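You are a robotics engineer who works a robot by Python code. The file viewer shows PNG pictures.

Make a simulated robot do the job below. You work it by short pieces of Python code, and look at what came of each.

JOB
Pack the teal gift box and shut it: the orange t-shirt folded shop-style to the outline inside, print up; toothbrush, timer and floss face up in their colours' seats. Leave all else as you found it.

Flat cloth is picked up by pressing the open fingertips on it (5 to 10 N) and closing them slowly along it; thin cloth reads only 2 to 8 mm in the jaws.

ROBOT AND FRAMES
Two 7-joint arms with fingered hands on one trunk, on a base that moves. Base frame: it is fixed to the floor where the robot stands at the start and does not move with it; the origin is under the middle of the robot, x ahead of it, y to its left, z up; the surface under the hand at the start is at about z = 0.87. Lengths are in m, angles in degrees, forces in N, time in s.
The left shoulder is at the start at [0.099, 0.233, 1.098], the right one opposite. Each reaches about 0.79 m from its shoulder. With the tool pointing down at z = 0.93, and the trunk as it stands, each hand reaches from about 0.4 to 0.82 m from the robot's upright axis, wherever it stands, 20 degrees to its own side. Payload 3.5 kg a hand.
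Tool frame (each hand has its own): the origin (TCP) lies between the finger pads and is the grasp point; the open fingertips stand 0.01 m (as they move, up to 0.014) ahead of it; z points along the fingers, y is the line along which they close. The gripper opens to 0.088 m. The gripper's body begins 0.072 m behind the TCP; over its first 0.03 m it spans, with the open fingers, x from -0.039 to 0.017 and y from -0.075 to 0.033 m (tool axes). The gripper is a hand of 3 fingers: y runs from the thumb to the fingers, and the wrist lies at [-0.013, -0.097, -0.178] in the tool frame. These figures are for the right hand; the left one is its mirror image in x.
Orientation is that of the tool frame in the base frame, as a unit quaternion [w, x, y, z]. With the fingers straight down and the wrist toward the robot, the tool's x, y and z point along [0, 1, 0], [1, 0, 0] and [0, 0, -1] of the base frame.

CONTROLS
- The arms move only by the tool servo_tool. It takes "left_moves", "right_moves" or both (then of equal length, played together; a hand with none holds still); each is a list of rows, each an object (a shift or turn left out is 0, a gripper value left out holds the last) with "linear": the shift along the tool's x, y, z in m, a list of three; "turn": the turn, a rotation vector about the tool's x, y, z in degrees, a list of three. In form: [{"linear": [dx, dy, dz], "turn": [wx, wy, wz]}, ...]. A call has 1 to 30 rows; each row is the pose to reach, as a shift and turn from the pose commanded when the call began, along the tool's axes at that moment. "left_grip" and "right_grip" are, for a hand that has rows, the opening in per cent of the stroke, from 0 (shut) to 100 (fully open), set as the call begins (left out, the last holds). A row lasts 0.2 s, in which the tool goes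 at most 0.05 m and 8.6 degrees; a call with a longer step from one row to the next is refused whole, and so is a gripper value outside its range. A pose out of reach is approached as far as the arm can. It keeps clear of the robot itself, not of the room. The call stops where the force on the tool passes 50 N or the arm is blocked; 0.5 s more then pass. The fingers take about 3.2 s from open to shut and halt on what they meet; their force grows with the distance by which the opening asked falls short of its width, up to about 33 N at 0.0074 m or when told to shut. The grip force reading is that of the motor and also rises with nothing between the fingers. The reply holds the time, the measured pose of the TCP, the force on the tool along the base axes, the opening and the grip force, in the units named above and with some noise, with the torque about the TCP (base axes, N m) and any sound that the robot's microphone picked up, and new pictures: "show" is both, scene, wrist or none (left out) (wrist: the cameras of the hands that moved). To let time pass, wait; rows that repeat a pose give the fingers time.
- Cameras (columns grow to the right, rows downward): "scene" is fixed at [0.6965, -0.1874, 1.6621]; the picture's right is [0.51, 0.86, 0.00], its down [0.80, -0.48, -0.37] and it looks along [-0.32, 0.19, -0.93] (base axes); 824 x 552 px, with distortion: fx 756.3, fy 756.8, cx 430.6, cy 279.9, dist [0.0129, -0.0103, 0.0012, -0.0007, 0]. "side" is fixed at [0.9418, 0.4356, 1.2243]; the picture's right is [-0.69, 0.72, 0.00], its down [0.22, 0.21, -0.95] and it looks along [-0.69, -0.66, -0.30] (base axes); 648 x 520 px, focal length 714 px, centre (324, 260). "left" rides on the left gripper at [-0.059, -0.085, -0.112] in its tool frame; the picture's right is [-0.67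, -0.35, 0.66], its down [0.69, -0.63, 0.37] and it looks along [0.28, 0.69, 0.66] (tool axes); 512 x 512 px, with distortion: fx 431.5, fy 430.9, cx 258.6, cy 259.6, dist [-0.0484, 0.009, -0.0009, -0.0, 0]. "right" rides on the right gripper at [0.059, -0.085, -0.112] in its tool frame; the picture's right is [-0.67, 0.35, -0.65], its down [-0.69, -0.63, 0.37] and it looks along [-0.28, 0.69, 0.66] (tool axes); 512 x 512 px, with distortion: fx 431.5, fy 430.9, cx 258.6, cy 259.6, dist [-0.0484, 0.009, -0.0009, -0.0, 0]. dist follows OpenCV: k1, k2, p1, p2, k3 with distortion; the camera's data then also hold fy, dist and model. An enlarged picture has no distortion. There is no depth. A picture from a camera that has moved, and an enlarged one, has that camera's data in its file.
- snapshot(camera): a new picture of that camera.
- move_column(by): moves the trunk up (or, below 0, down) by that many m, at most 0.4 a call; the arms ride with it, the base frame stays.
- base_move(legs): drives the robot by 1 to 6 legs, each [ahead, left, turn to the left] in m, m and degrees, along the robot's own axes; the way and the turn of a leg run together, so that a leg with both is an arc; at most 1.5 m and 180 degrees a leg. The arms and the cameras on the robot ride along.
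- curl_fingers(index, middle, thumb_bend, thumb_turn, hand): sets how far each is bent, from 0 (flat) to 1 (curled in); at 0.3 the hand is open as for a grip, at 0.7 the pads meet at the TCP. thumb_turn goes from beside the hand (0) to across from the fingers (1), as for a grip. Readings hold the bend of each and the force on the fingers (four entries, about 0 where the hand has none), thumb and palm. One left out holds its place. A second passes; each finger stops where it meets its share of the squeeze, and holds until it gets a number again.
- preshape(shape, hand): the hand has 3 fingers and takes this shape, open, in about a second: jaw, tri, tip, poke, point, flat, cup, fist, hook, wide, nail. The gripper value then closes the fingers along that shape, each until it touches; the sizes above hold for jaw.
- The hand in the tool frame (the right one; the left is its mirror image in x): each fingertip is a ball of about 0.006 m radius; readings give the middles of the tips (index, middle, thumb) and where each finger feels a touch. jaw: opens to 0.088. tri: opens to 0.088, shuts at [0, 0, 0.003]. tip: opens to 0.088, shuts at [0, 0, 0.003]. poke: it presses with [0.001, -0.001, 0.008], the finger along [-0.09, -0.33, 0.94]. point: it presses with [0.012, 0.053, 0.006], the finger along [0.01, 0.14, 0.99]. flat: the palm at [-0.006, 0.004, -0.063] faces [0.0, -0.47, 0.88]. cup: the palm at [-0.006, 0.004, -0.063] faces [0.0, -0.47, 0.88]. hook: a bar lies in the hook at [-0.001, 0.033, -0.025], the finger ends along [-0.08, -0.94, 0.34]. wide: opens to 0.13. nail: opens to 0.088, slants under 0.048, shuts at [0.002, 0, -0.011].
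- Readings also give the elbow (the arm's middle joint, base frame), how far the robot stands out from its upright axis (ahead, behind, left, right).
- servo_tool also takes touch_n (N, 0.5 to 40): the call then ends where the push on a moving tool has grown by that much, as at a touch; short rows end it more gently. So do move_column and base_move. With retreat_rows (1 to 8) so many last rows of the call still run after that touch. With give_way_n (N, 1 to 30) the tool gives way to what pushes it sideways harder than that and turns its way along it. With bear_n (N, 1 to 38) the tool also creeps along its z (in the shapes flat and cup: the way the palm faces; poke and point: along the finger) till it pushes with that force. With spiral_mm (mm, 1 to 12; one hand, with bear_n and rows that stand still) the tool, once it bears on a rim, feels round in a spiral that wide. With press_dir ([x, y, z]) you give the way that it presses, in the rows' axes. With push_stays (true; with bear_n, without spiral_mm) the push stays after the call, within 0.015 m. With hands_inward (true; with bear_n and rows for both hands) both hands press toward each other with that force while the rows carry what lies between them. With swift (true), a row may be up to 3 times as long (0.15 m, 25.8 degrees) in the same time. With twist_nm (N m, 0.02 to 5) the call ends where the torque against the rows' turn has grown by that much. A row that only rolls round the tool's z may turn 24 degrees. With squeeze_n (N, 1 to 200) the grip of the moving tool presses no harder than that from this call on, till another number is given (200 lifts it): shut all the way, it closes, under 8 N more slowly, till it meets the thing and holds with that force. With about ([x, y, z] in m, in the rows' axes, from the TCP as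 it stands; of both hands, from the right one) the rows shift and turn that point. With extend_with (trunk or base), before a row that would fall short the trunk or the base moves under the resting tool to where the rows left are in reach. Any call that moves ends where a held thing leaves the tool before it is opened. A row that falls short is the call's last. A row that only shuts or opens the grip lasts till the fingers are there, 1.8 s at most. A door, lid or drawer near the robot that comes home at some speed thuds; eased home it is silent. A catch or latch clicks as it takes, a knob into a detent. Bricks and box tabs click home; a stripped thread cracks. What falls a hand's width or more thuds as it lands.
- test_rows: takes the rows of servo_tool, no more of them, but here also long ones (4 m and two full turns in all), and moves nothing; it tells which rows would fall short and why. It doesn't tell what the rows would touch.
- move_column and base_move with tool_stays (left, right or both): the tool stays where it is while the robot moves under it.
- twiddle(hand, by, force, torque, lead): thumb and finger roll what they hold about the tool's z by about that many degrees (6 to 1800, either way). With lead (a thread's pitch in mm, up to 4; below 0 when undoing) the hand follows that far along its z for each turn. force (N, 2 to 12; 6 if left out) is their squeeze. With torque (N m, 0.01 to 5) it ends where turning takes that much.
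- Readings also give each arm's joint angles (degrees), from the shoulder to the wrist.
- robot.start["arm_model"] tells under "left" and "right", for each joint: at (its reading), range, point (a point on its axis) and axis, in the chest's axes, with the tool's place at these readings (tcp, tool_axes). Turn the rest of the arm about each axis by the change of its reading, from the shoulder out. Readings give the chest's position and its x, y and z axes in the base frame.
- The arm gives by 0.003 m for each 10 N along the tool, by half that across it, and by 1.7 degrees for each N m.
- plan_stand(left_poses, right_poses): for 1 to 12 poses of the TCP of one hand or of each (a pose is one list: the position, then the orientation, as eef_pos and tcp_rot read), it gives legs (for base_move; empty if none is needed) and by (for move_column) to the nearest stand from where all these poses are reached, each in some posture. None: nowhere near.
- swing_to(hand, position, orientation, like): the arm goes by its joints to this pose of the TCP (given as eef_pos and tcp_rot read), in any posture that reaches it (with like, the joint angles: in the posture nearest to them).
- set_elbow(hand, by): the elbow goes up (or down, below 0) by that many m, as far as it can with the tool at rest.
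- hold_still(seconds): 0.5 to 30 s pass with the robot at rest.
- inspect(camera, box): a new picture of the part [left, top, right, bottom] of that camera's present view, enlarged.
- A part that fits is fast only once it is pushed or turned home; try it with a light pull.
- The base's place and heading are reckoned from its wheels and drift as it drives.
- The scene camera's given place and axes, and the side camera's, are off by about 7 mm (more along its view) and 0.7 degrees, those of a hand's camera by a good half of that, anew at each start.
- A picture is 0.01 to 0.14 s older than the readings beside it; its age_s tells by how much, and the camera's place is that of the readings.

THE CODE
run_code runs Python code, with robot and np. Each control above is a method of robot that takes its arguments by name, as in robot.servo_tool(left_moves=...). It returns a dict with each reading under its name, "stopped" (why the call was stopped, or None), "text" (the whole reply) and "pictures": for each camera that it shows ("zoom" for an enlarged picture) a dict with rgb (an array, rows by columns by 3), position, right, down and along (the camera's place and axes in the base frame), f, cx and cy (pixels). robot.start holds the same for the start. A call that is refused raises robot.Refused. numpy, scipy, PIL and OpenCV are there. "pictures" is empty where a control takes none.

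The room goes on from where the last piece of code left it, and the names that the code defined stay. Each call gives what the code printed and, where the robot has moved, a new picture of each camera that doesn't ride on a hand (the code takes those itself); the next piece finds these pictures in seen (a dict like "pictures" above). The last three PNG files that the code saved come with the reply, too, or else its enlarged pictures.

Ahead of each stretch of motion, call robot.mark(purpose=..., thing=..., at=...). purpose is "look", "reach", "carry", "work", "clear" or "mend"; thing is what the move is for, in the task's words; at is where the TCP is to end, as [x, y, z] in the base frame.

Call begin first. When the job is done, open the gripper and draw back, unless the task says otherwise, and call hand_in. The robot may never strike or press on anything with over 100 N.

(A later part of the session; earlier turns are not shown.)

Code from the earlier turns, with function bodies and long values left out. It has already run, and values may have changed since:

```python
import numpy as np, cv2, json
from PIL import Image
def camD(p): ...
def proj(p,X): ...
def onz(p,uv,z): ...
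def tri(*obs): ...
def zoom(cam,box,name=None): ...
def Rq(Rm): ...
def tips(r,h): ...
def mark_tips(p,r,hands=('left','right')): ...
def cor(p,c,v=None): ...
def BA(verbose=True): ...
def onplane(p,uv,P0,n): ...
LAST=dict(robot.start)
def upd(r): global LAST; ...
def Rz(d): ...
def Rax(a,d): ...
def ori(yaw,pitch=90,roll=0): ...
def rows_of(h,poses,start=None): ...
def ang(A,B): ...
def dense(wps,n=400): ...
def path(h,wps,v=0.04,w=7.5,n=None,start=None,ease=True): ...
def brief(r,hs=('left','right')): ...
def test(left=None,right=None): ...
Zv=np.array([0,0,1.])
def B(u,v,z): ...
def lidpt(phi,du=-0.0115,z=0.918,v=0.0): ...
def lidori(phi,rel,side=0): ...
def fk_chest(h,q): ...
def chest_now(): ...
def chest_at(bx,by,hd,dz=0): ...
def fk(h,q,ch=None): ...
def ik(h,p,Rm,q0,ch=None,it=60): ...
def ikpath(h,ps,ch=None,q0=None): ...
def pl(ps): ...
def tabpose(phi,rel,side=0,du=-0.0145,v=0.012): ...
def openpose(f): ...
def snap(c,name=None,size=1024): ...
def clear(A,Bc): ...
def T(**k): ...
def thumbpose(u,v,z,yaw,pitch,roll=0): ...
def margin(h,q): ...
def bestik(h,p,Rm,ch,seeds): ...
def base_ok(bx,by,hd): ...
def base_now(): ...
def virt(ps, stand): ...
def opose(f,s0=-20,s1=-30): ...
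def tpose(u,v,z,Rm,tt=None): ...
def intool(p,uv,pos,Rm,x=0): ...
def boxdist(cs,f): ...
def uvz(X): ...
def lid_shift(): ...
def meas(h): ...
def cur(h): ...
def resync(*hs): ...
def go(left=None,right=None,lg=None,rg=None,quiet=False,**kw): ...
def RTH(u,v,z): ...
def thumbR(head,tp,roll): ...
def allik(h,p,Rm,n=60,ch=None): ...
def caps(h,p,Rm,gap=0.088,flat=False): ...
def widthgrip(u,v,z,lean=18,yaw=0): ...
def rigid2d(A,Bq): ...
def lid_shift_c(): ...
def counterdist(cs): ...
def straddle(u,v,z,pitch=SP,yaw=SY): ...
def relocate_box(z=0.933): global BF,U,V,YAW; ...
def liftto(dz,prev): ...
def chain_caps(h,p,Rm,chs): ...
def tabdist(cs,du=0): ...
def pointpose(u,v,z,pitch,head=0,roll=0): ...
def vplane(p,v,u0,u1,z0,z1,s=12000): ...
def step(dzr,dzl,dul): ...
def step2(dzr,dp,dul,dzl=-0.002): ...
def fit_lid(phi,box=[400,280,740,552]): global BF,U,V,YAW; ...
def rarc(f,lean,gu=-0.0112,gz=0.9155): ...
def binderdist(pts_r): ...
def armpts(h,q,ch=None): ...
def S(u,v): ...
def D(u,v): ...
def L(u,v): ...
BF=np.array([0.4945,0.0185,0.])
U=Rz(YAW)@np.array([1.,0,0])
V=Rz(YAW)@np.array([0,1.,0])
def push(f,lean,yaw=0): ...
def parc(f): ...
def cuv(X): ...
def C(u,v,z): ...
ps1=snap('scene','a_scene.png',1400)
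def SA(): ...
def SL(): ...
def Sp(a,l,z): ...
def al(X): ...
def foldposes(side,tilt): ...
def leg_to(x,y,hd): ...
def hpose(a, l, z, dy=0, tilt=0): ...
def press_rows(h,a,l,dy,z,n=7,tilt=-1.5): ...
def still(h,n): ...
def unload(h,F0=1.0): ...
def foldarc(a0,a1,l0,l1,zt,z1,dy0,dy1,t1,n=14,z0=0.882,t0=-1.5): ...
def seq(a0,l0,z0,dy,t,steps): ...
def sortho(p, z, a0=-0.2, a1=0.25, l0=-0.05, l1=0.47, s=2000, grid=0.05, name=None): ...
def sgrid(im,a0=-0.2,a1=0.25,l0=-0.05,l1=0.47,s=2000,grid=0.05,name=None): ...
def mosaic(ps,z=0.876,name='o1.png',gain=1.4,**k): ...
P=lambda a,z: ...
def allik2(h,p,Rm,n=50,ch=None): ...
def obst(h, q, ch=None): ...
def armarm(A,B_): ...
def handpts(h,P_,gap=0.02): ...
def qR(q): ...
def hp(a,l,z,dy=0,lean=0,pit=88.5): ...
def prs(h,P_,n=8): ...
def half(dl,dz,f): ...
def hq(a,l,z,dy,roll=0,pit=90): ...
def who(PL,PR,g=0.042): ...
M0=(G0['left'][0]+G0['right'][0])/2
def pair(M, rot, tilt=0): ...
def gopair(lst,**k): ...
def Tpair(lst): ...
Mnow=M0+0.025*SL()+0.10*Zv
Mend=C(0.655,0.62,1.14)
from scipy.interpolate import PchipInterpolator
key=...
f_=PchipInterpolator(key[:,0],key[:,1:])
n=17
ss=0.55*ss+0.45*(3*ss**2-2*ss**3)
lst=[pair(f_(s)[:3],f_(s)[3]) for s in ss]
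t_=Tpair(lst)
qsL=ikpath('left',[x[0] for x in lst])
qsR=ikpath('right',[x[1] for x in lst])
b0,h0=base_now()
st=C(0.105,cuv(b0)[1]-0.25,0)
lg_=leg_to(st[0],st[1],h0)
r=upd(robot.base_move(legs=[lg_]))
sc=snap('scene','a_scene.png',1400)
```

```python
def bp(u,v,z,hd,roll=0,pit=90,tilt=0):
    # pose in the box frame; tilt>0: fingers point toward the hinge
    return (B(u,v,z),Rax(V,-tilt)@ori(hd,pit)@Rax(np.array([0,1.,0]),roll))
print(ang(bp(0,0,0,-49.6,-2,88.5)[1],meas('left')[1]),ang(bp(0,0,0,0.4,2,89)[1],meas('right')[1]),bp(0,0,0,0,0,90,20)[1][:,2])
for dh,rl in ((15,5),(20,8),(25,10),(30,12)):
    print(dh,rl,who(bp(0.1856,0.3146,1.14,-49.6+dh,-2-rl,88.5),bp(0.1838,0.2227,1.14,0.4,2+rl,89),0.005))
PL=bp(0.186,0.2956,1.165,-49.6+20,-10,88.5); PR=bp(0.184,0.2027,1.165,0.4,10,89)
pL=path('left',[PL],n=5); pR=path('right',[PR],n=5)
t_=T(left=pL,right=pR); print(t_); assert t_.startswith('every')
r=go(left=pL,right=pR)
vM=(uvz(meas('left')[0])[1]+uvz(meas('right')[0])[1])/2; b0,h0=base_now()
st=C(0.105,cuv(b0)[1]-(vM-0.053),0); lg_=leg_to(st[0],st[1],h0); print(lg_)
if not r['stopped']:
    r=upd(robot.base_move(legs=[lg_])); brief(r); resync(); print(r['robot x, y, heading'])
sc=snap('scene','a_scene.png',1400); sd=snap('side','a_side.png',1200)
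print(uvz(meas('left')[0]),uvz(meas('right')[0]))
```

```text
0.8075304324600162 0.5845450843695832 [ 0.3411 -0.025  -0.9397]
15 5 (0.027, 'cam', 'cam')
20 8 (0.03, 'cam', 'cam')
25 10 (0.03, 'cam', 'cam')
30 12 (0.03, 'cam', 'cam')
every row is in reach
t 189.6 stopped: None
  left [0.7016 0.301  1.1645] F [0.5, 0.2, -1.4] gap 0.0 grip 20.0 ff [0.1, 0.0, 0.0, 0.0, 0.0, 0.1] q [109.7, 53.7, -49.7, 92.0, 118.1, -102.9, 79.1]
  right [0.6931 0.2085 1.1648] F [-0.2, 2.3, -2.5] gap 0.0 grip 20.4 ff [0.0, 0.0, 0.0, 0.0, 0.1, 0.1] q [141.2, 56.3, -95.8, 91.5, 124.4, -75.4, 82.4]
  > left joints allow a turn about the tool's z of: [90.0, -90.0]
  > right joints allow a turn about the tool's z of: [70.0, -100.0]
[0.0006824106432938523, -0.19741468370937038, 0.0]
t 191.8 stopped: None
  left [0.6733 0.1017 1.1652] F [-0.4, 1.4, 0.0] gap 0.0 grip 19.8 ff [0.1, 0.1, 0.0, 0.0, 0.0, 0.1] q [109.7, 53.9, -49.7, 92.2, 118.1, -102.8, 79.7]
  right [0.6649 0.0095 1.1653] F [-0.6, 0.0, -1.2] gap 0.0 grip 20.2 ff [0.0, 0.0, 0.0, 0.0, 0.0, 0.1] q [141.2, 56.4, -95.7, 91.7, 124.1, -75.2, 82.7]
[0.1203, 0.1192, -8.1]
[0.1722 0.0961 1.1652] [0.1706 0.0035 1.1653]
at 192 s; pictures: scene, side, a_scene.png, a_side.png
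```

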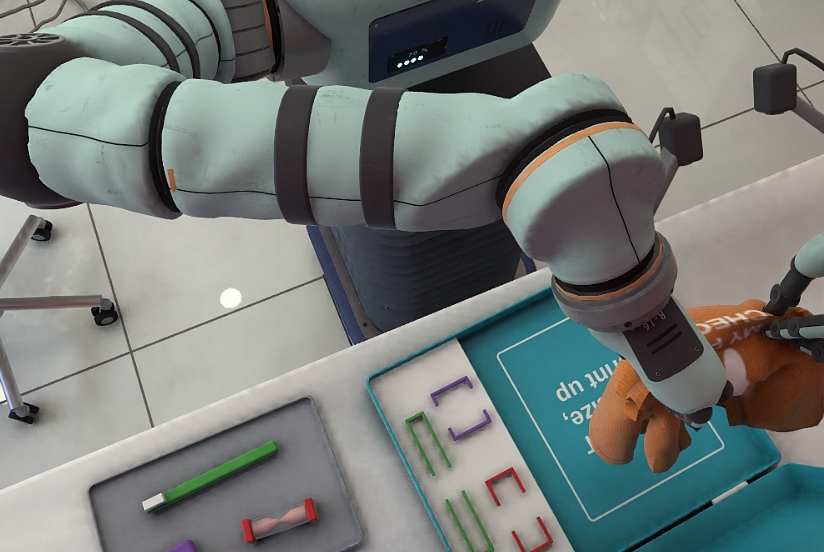

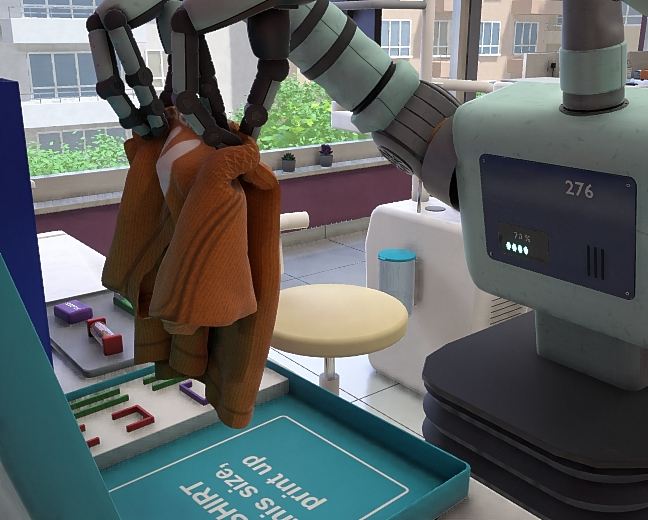

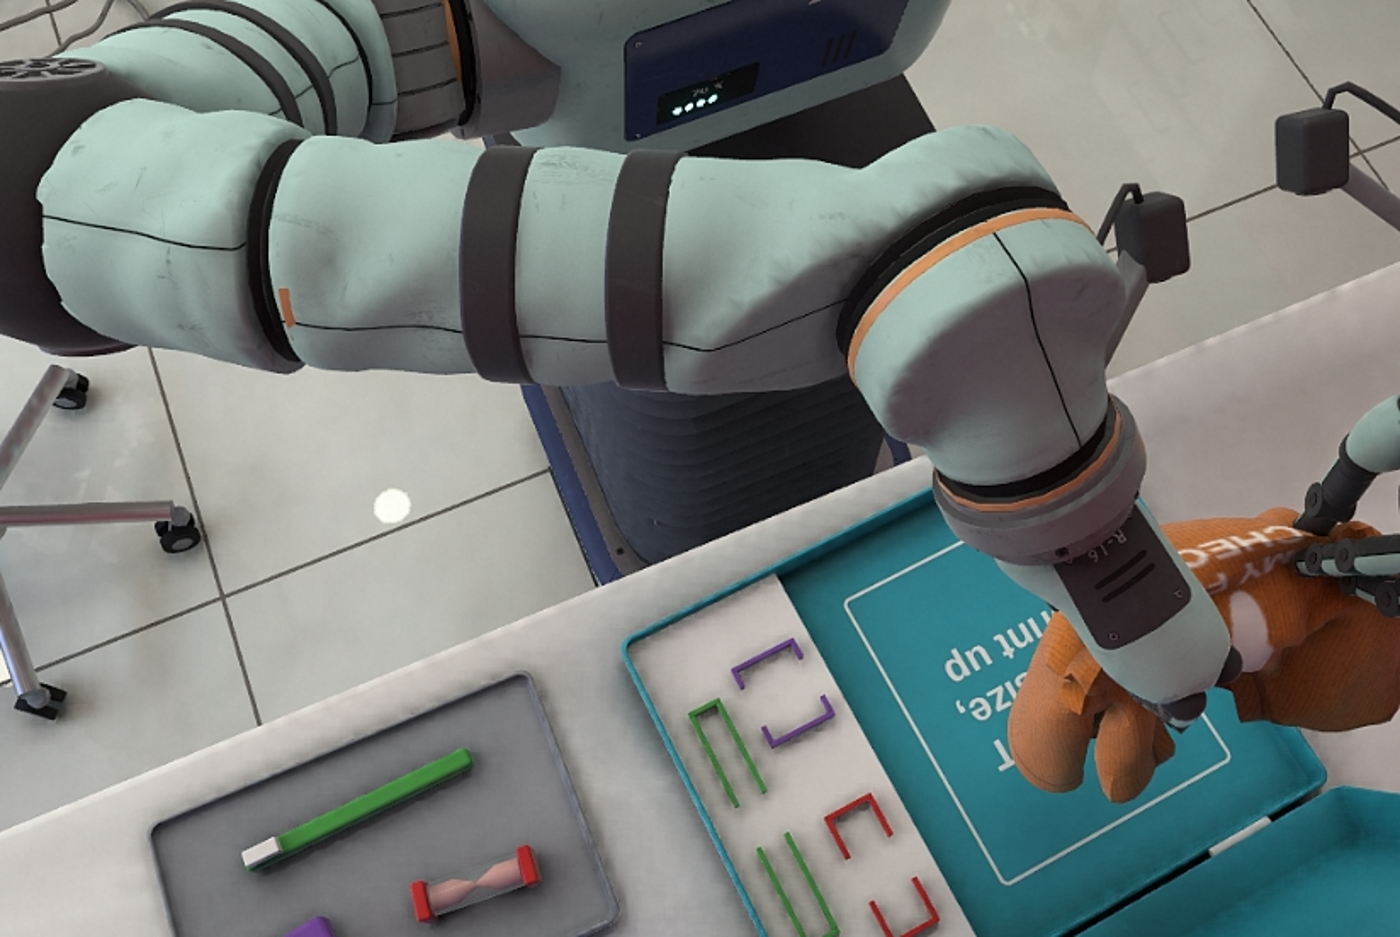

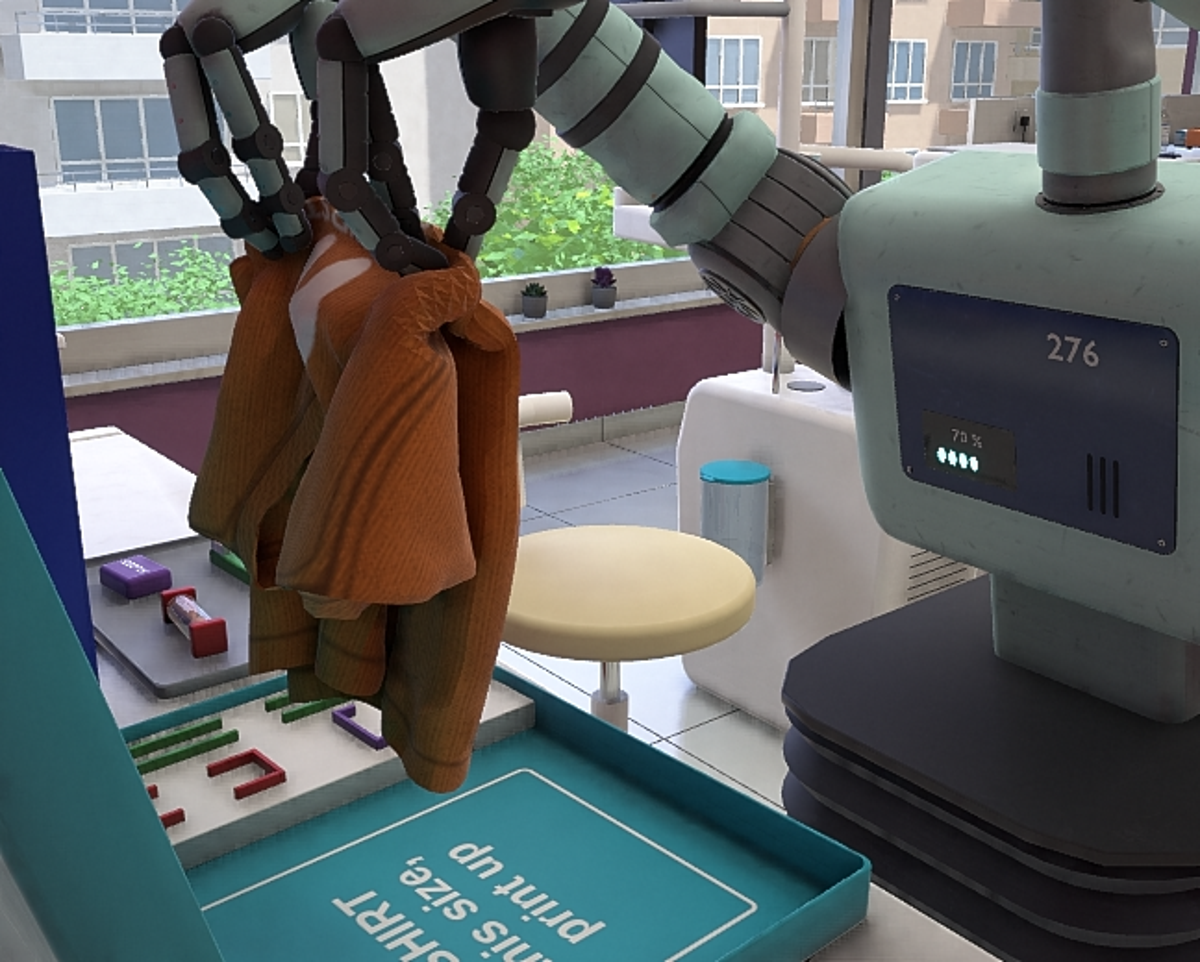

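```python
zs=cor(zoom('scene',[570,280,824,490]),'scene'); zd=cor(zoom('side',[70,90,330,440]),'side')
def show(p,name,pts=(),g=0.75,k=1.5):
    im=np.clip(255*(p['rgb']/255.)**g,0,255).astype(np.uint8); im=cv2.resize(im,None,fx=k,fy=k,interpolation=cv2.INTER_CUBIC)
    for X in pts:
        uv=(proj(p,X)[0]+.5)*k-.5; cv2.circle(im,(int(round(uv[0])),int(round(uv[1]))),4,(0,255,0),1,cv2.LINE_AA)
    Image.fromarray(im).save(name); return im.shape
tp=list(tips(LAST,'left'))+list(tips(LAST,'right'))
print(show(zs,'a_z.png',tp),show(zd,'a_z2.png',tp,k=2))
pl27=snap('left'); pr27=snap('right','a_right.png')
```

```text
(824, 1236, 3) (1040, 1296, 3)
at 193 s; pictures: a_z.png, a_z2.png, a_right.png
```

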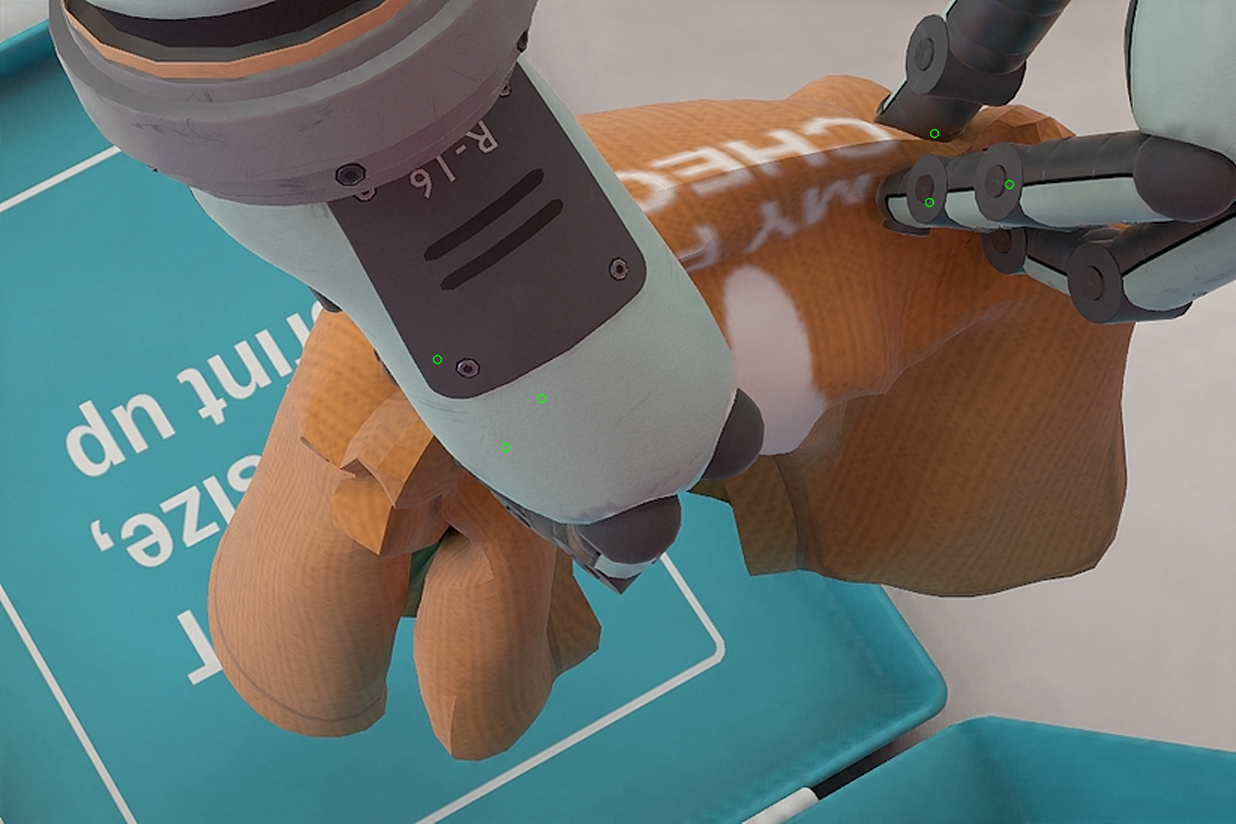

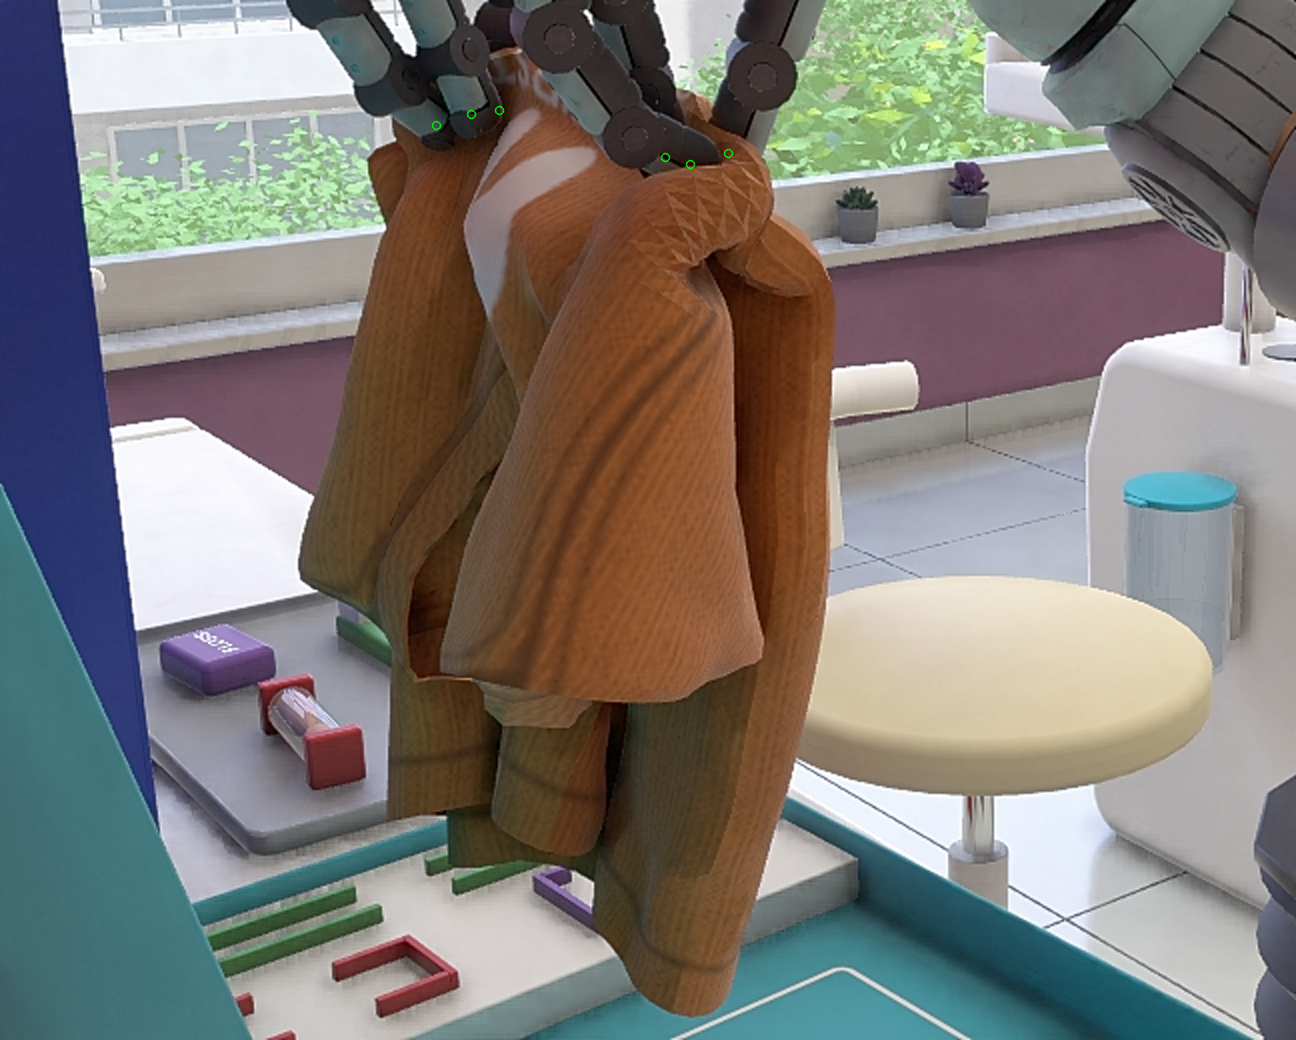

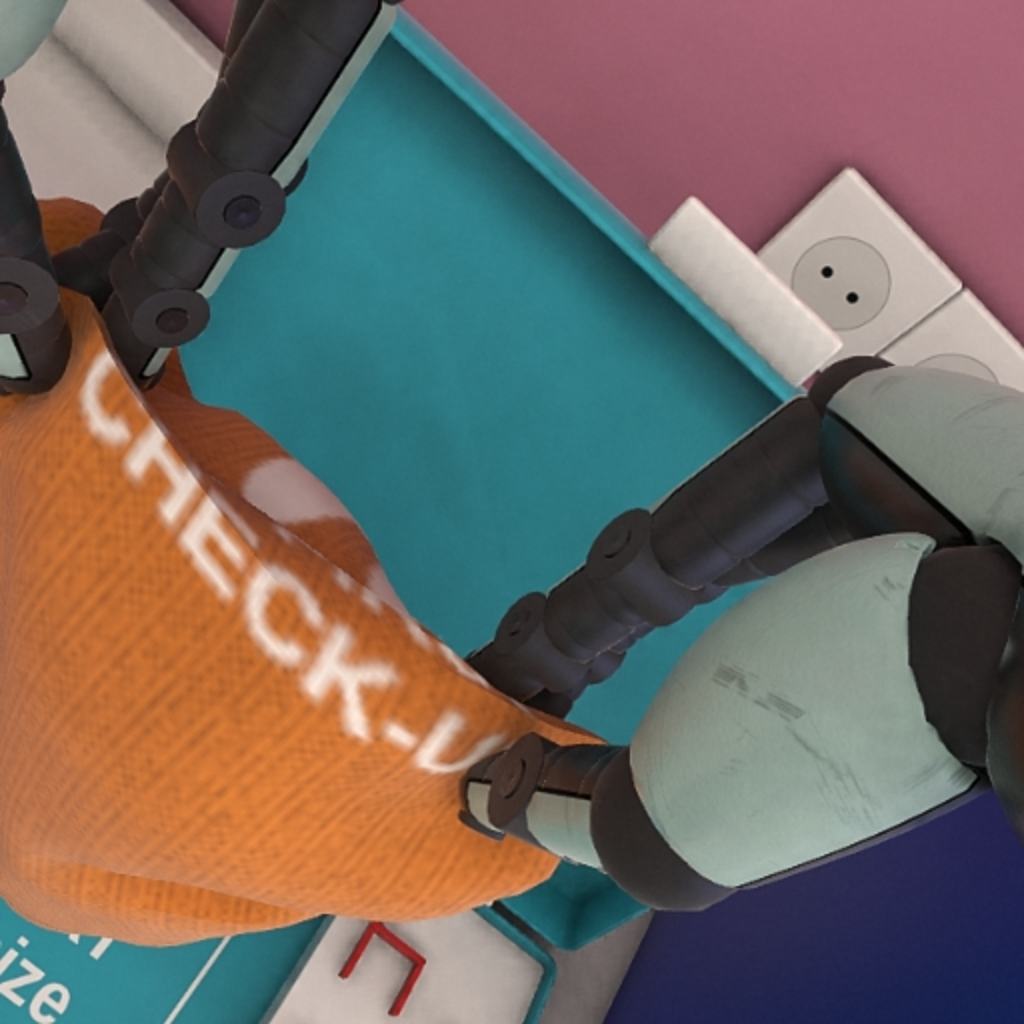

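```python
def Z(k): return lambda u,v: ((u+.5)/k-.5,(v+.5)/k-.5)
a_,b_=Z(1.5),Z(2)
for n,a,b in [('L shoulder',(985,595),(445,675)),('L shoulder b',(1100,565),(560,700)),('R shoulder',(470,758),(303,580)),('R collar',(598,650),(412,675)),('L collar',(750,575),(500,720)),('hem R',(350,735),(390,818))]:
    X,res=tri((zs,a_(*a)),(zd,b_(*b))); print(n,uvz(X),res)
for v in (0.10,0.12): print('hem L',uvz(onplane(zd,b_(700,1015),B(0,v,0),V)))
print('fold L',uvz(onplane(zd,b_(828,270),B(0,0.115,0),V)))
print('hem R ext',[uvz(onz(zs,a_(*uv),0.945)) for uv in [(210,600),(250,700),(385,715)]])
```

```text
L shoulder [0.2364 0.1022 1.0703] [0.0003 0.0003]
L shoulder b [0.2357 0.1293 1.0713] [0.0074 0.0074]
R shoulder [ 0.2167 -0.0017  1.0576] [0. 0.]
R collar [0.2108 0.0379 1.0441] [0.0001 0.0001]
L collar [0.2113 0.0749 1.0447] [0.0011 0.0011]
hem R [ 0.2008 -0.0012  0.9912] [0.0004 0.0004]
hem L [0.1791 0.1    0.9725]
hem L [0.1927 0.12   0.9868]
fold L [0.1509 0.115  1.1399]
hem R ext [array([ 0.1585, -0.0007,  0.945 ]), array([ 0.183 , -0.0047,  0.945 ]), array([0.2005, 0.0217, 0.945 ])]
at 193 s; pictures: none, as the robot has not moved
```

```python
key=np.array([[0.171,1.165],[0.205,1.14],[0.24,1.105],[0.25,1.083],[0.24,1.069],[0.218,1.059],[0.19,1.048],[0.15,1.026],[0.117,0.994],[0.095,0.956],[0.085,0.924],[0.082,0.903]])
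tk=np.array([0,1.6,3.3,4.4,5.4,6.5,7.6,9.2,10.8,12.4,14.0,16.0])
f_=PchipInterpolator(tk,key); aL=[];aR=[]
for t in range(1,17):
    u,z=f_(t); k=np.clip((t-6)/10,0,1); dv=0.003*min(1,t/4)
    aL.append(bp(u+0.001,0.0961+dv+0.002*k,z,-29.6-10*k,-10+5*k,88.5)); aR.append(bp(u-0.001,0.0035+dv,z,0.4,10-6*k,89))
t_=T(left=aL,right=aR); print(t_)
qsL=ikpath('left',aL); qsR=ikpath('right',aR)
print(min(armarm(armpts('left',a[0]),armpts('right',b[0])) for a,b in zip(qsL,qsR)),[min(obst(h,q)[k] for q,e in qs) for h,qs in (('left',qsL),('right',qsR)) for k in ('lid','binder')],qsL[-1],qsR[-1])
assert t_.startswith('every')
r=go(left=aL,right=aR)
zs=cor(zoom('scene',[470,240,800,540]),'scene'); zd=cor(zoom('side',[80,300,490,520]),'side')
show(zs,'a_z.png'); show(zd,'a_z2.png',k=2); pl28=snap('left'); pr28=snap('right','a_right.png')
```

```text
every row is in reach
0.029 [0.011, 0.271, 0.012, 0.1] (array([ 74.9093,  55.6496, -56.1673, 127.8586,  79.6959, -85.881 ,
        83.0315]), np.float64(0.0001403751853374354)) (array([ 125.6015,   49.6141, -110.6543,  127.2267,   73.3713,  -67.7492,
        131.1086]), np.float64(0.00015392034694316993))
t 196.6 stopped: None
  left [0.5845 0.1135 0.9031] F [-0.5, -0.9, 2.3] gap 0.0 grip 20.5 ff [0.0, 0.0, 0.0, 0.0, 0.0, 0.0] q [75.4, 56.0, -56.3, 128.5, 79.9, -85.9, 84.0]
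  right [0.5757 0.0204 0.9039] F [0.4, 2.2, 1.4] gap 0.0 grip 20.0 ff [0.1, 0.0, 0.0, 0.0, 0.1, 0.0] q [124.9, 50.1, -109.2, 128.1, 73.7, -69.4, 131.9]
  > left joints allow a turn about the tool's z of: [130.0, -50.0]
  > right joints allow a turn about the tool's z of: [90.0, -50.0]
at 198 s; pictures: scene, side, a_z.png, a_z2.png, a_right.png
```

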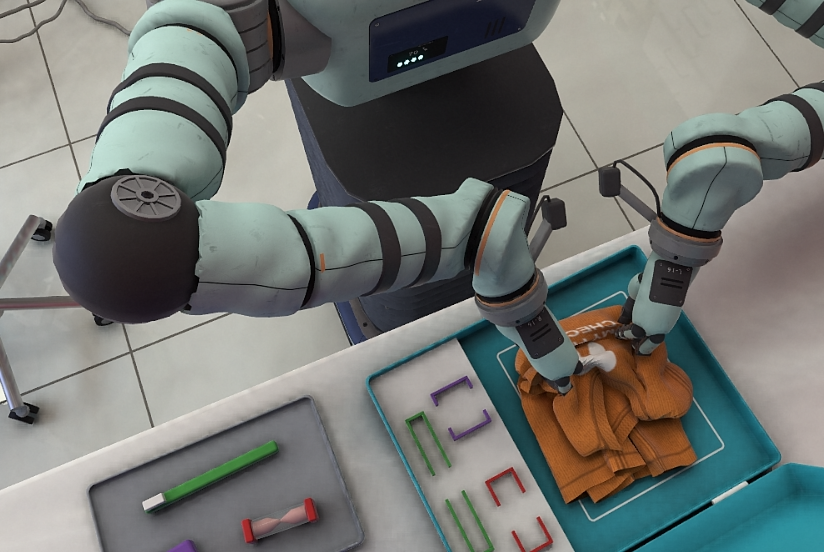

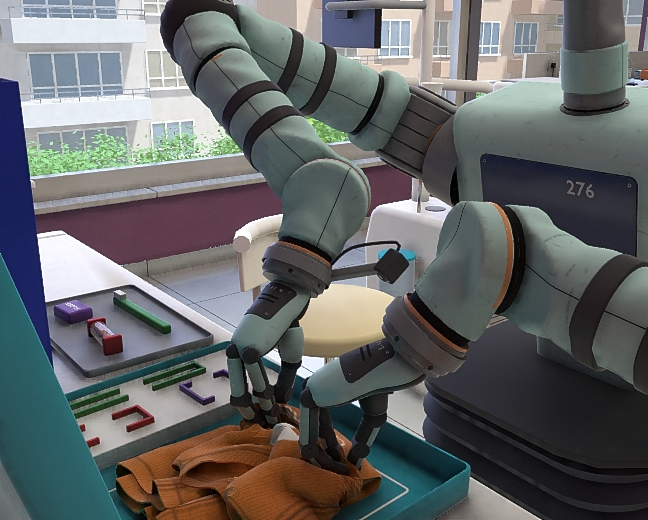

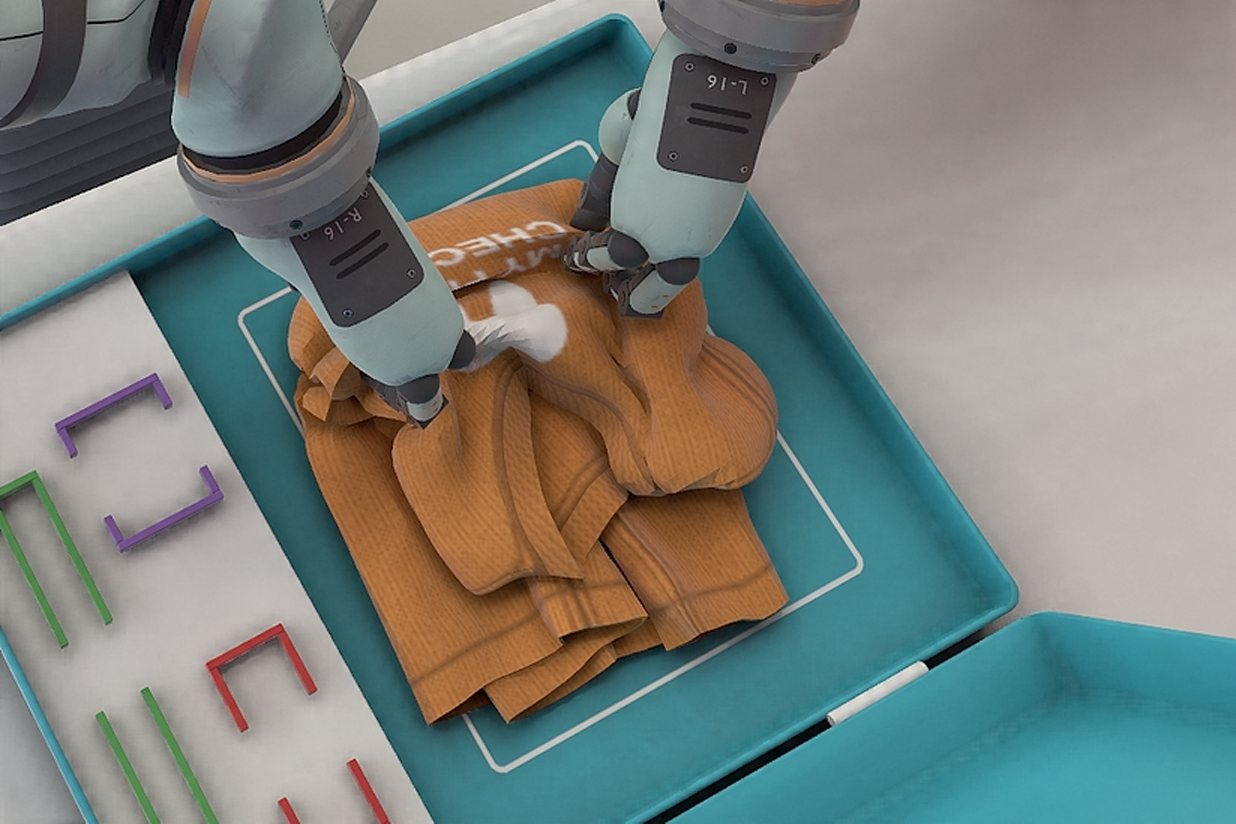

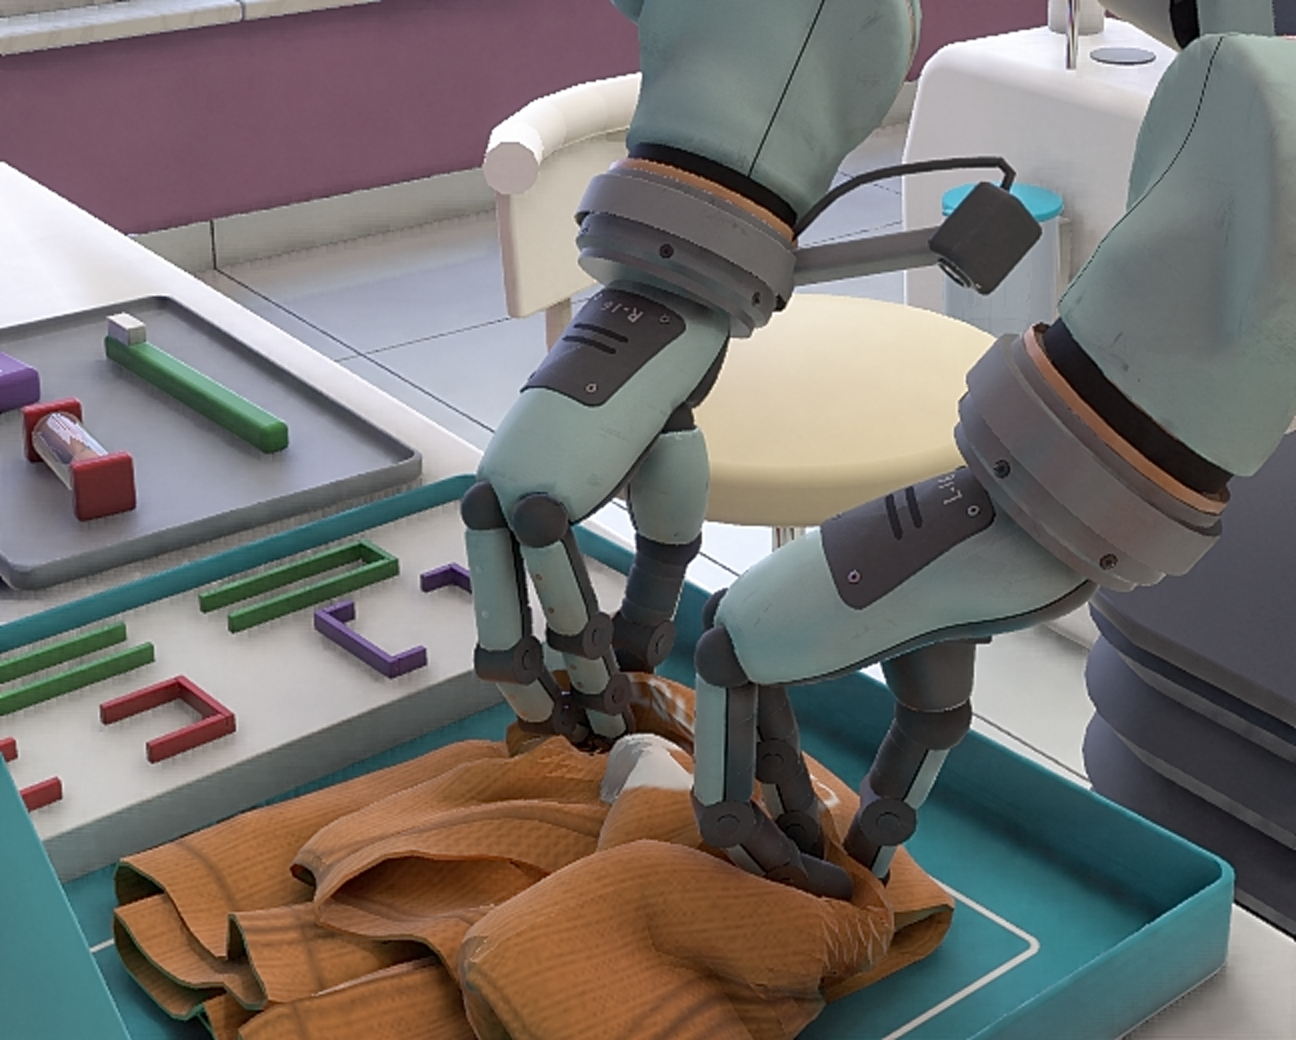

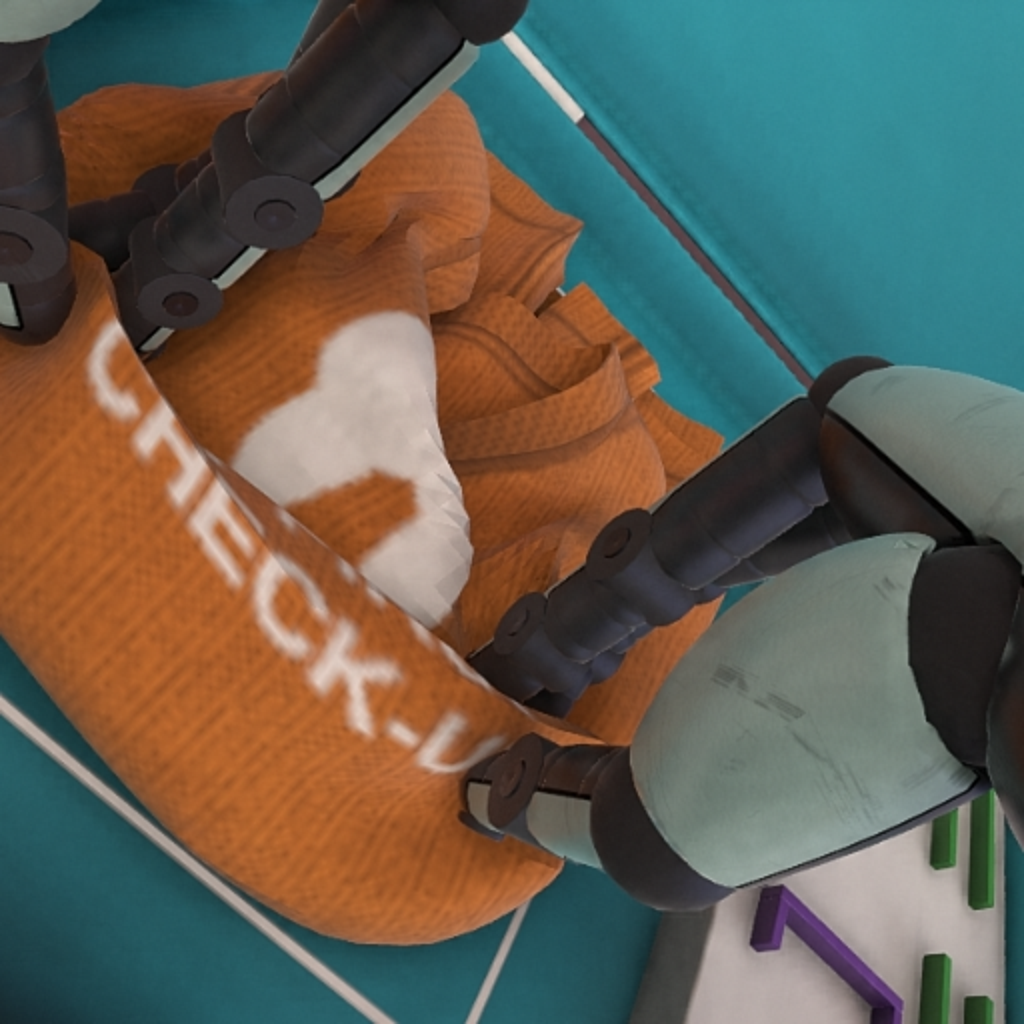

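```python
def bortho(p,z,u0=-0.01,u1=0.28,v0=-0.07,v1=0.18,s=3000,grid=0.02,name=None,g=0.75,outline=True):
    # picture up = +u (hinge), left = +v
    W=int((v1-v0)*s);H=int((u1-u0)*s)
    vv,uu=np.meshgrid(v1-(np.arange(W)+.5)/s,u1-(np.arange(H)+.5)/s)
    uv=proj(p,BF+uu.reshape(-1,1)*U+vv.reshape(-1,1)*V+z*Zv).astype(np.float32)
    im=cv2.remap(np.ascontiguousarray(p['rgb']),uv[:,0].reshape(H,W),uv[:,1].reshape(H,W),cv2.INTER_CUBIC)
    im=np.clip(255*(im/255.)**g,0,255).astype(np.uint8); ov=im.copy()
    if grid:
        for x in np.arange(np.ceil(u0/grid)*grid,u1,grid): cv2.line(ov,(0,int((u1-x)*s)),(W,int((u1-x)*s)),(255,255,255),1)
        for y in np.arange(np.ceil(v0/grid)*grid,v1,grid): cv2.line(ov,(int((v1-y)*s),0),(int((v1-y)*s),H),(255,255,255),1)
        im=cv2.addWeighted(ov,.22,im,.78,0)
        for x in np.arange(np.ceil(u0/grid)*grid,u1,grid): cv2.putText(im,f'{x:.2f}',(2,int((u1-x)*s)-2),0,.42,(255,255,0),1,cv2.LINE_AA)
        for y in np.arange(np.ceil(v0/grid)*grid,v1,grid): cv2.putText(im,f'{y:.2f}',(int((v1-y)*s)+2,12),0,.42,(255,255,0),1,cv2.LINE_AA)
    if outline: cv2.rectangle(im,(int((v1-OUT[3])*s),int((u1-OUT[1])*s)),(int((v1-OUT[2])*s),int((u1-OUT[0])*s)),(255,0,255),1)
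    if name: Image.fromarray(im).save(name)
    return im
cs=[uvz(onz(ps1,S(*uv),0.8745)) for uv in [(845,602),(1060,493),(1231,760),(1008,886)]]; print(cs)
OUT=[(cs[0][0]+cs[1][0])/2,(cs[2][0]+cs[3][0])/2,(cs[0][1]+cs[3][1])/2,(cs[1][1]+cs[2][1])/2]; print(OUT)
Image.fromarray(np.hstack([bortho(zs,0.882),bortho(zs,0.905)])).save('o1.png')
a_,b_=Z(1.5),Z(2)
for n,a,b in [('R shoulder',(478,592),(295,870)),('R collar',(583,577),(320,920)),('hem R',(428,722),(118,865)),('tooth hump',(530,345),(650,740)),('L shoulder',(655,492),(465,975))]:
    X,res=tri((zs,a_(*a)),(zd,b_(*b))); print(n,uvz(X),res)
```

```text
[array([ 0.0345, -0.0287,  0.8745]), array([0.0343, 0.1323, 0.8745]), array([0.2273, 0.1301, 0.8745]), array([ 0.2278, -0.0277,  0.8745])]
[np.float64(0.0344), np.float64(0.22755), np.float64(-0.0282), np.float64(0.13119999999999998)]
R shoulder [ 0.1695 -0.0055  0.8894] [0.0001 0.0001]
R collar [0.1826 0.0289 0.8983] [0.0002 0.0002]
hem R [ 0.2    -0.0444  0.8851] [0.0005 0.0005]
tooth hump [0.1013 0.0511 0.9241] [0.0032 0.0032]
L shoulder [0.1685 0.0693 0.8976] [0.0003 0.0003]
at 198 s; pictures: o1.png
```

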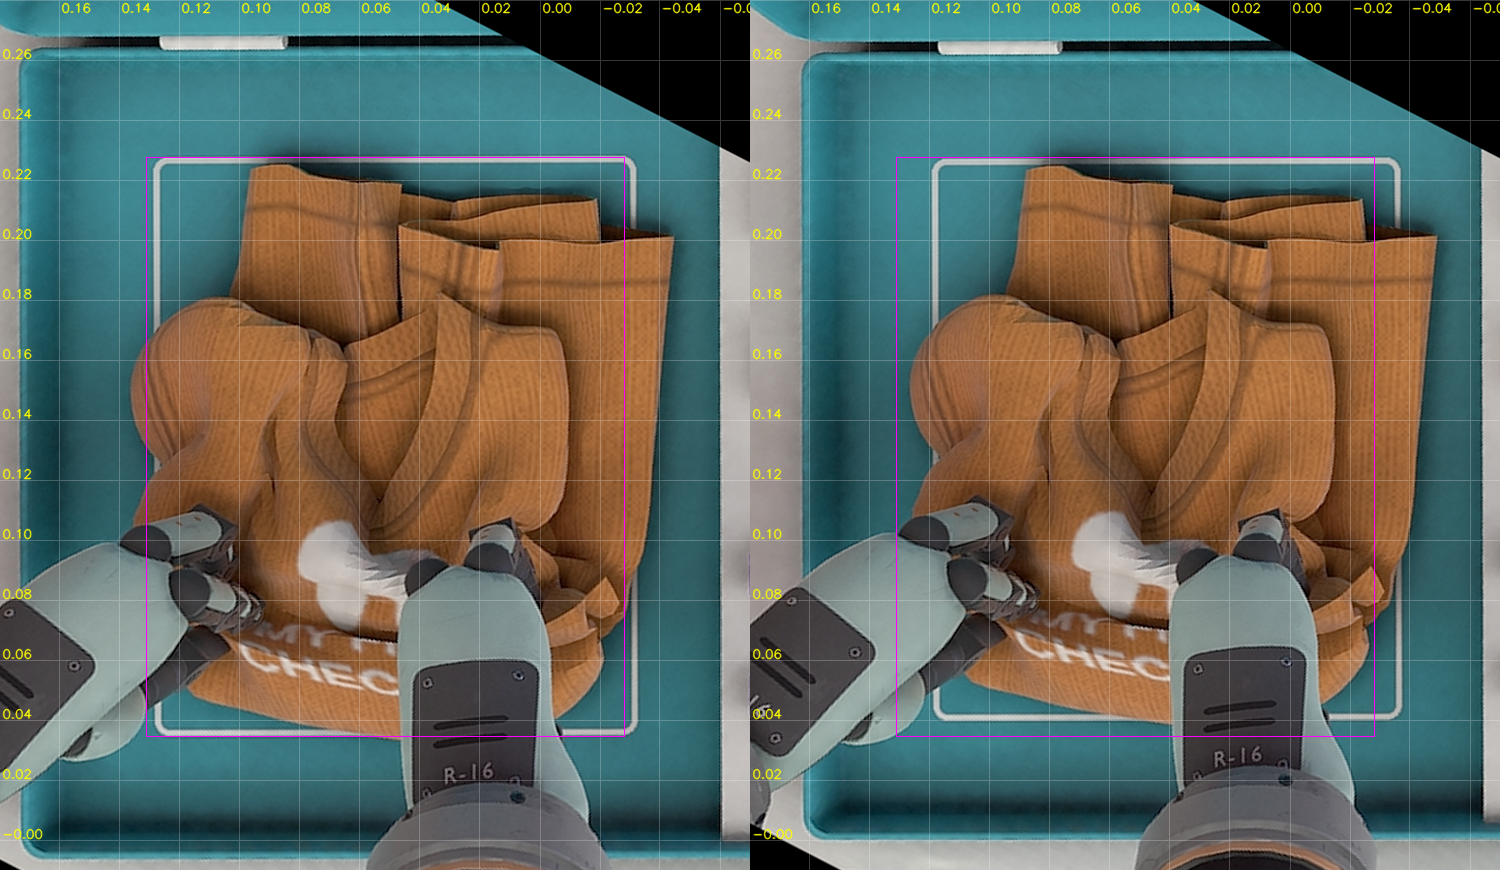

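```python
u0,v0,z0=uvz(meas('left')[0]); print(u0,v0,z0)
rel=[bp(u0+du,v0+dv,z0+dz,-39.6,-5,88.5) for du,dv,dz in [(0.002,0,0),(0.004,0,0.001),(0.006,0,0.005),(0.008,0,0.018)]]
ov=path('left',[bp(u0+0.02,v0,0.95,-40,-3,89),bp(0.19,0.086,0.945,-45,0,90),bp(0.207,0.083,0.915,-48,0,90),bp(0.207,0.083,0.889,-48,0,90)],start=rel[-1],n=8)
dr=[bp(0.207+du,0.083+dv,0.8868,-48,0,90) for du,dv in [(0,0.001),(0,0.007),(0,0.015),(0,0.023),(0,0.029),(0,0.032)]]
pL=rel+ov+dr
qsL=ikpath('left',pL); AR=armpts('right',np.array(LAST['right_joint angles']))
print([armarm(armpts('left',q),AR) for q,e in qsL],min(obst('left',q)['lid'] for q,e in qsL))
t_=T(left=pL); print(t_); assert t_.startswith('every')
robot.mark(purpose='work',thing='orange t-shirt: smooth the hem out to the outline',at=list(map(float,pL[-1][0])))
r=go(left=pL,lg=20)
zs=cor(zoom('scene',[470,240,800,540]),'scene'); zd=cor(zoom('side',[80,300,490,520]),'side')
bortho(zs,0.885,name='o1.png'); show(zd,'a_z2.png',k=2); pr29=snap('right','a_right.png')
```

```text
0.0828 0.1013 0.9031
[np.float64(0.027), np.float64(0.027), np.float64(0.027), np.float64(0.029), np.float64(0.032), np.float64(0.041), np.float64(0.051), np.float64(0.067), np.float64(0.078), np.float64(0.076), np.float64(0.069), np.float64(0.066), np.float64(0.066), np.float64(0.072), np.float64(0.08), np.float64(0.088), np.float64(0.093), np.float64(0.096)] 0.01
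every row is in reach
t 201.5 stopped: None
  left [0.7099 0.1182 0.8866] F [-1.1, 0.3, 1.0] gap 0.0185 grip 0.0 ff [0.1, 0.1, 0.0, 0.0, 0.0, 0.0] q [76.2, 49.5, -53.9, 98.8, 85.6, -75.5, 45.1]
  > left joints allow a turn about the tool's z of: [110.0, -90.0]
at 202 s; pictures: scene, side, o1.png, a_z2.png, a_right.png
```

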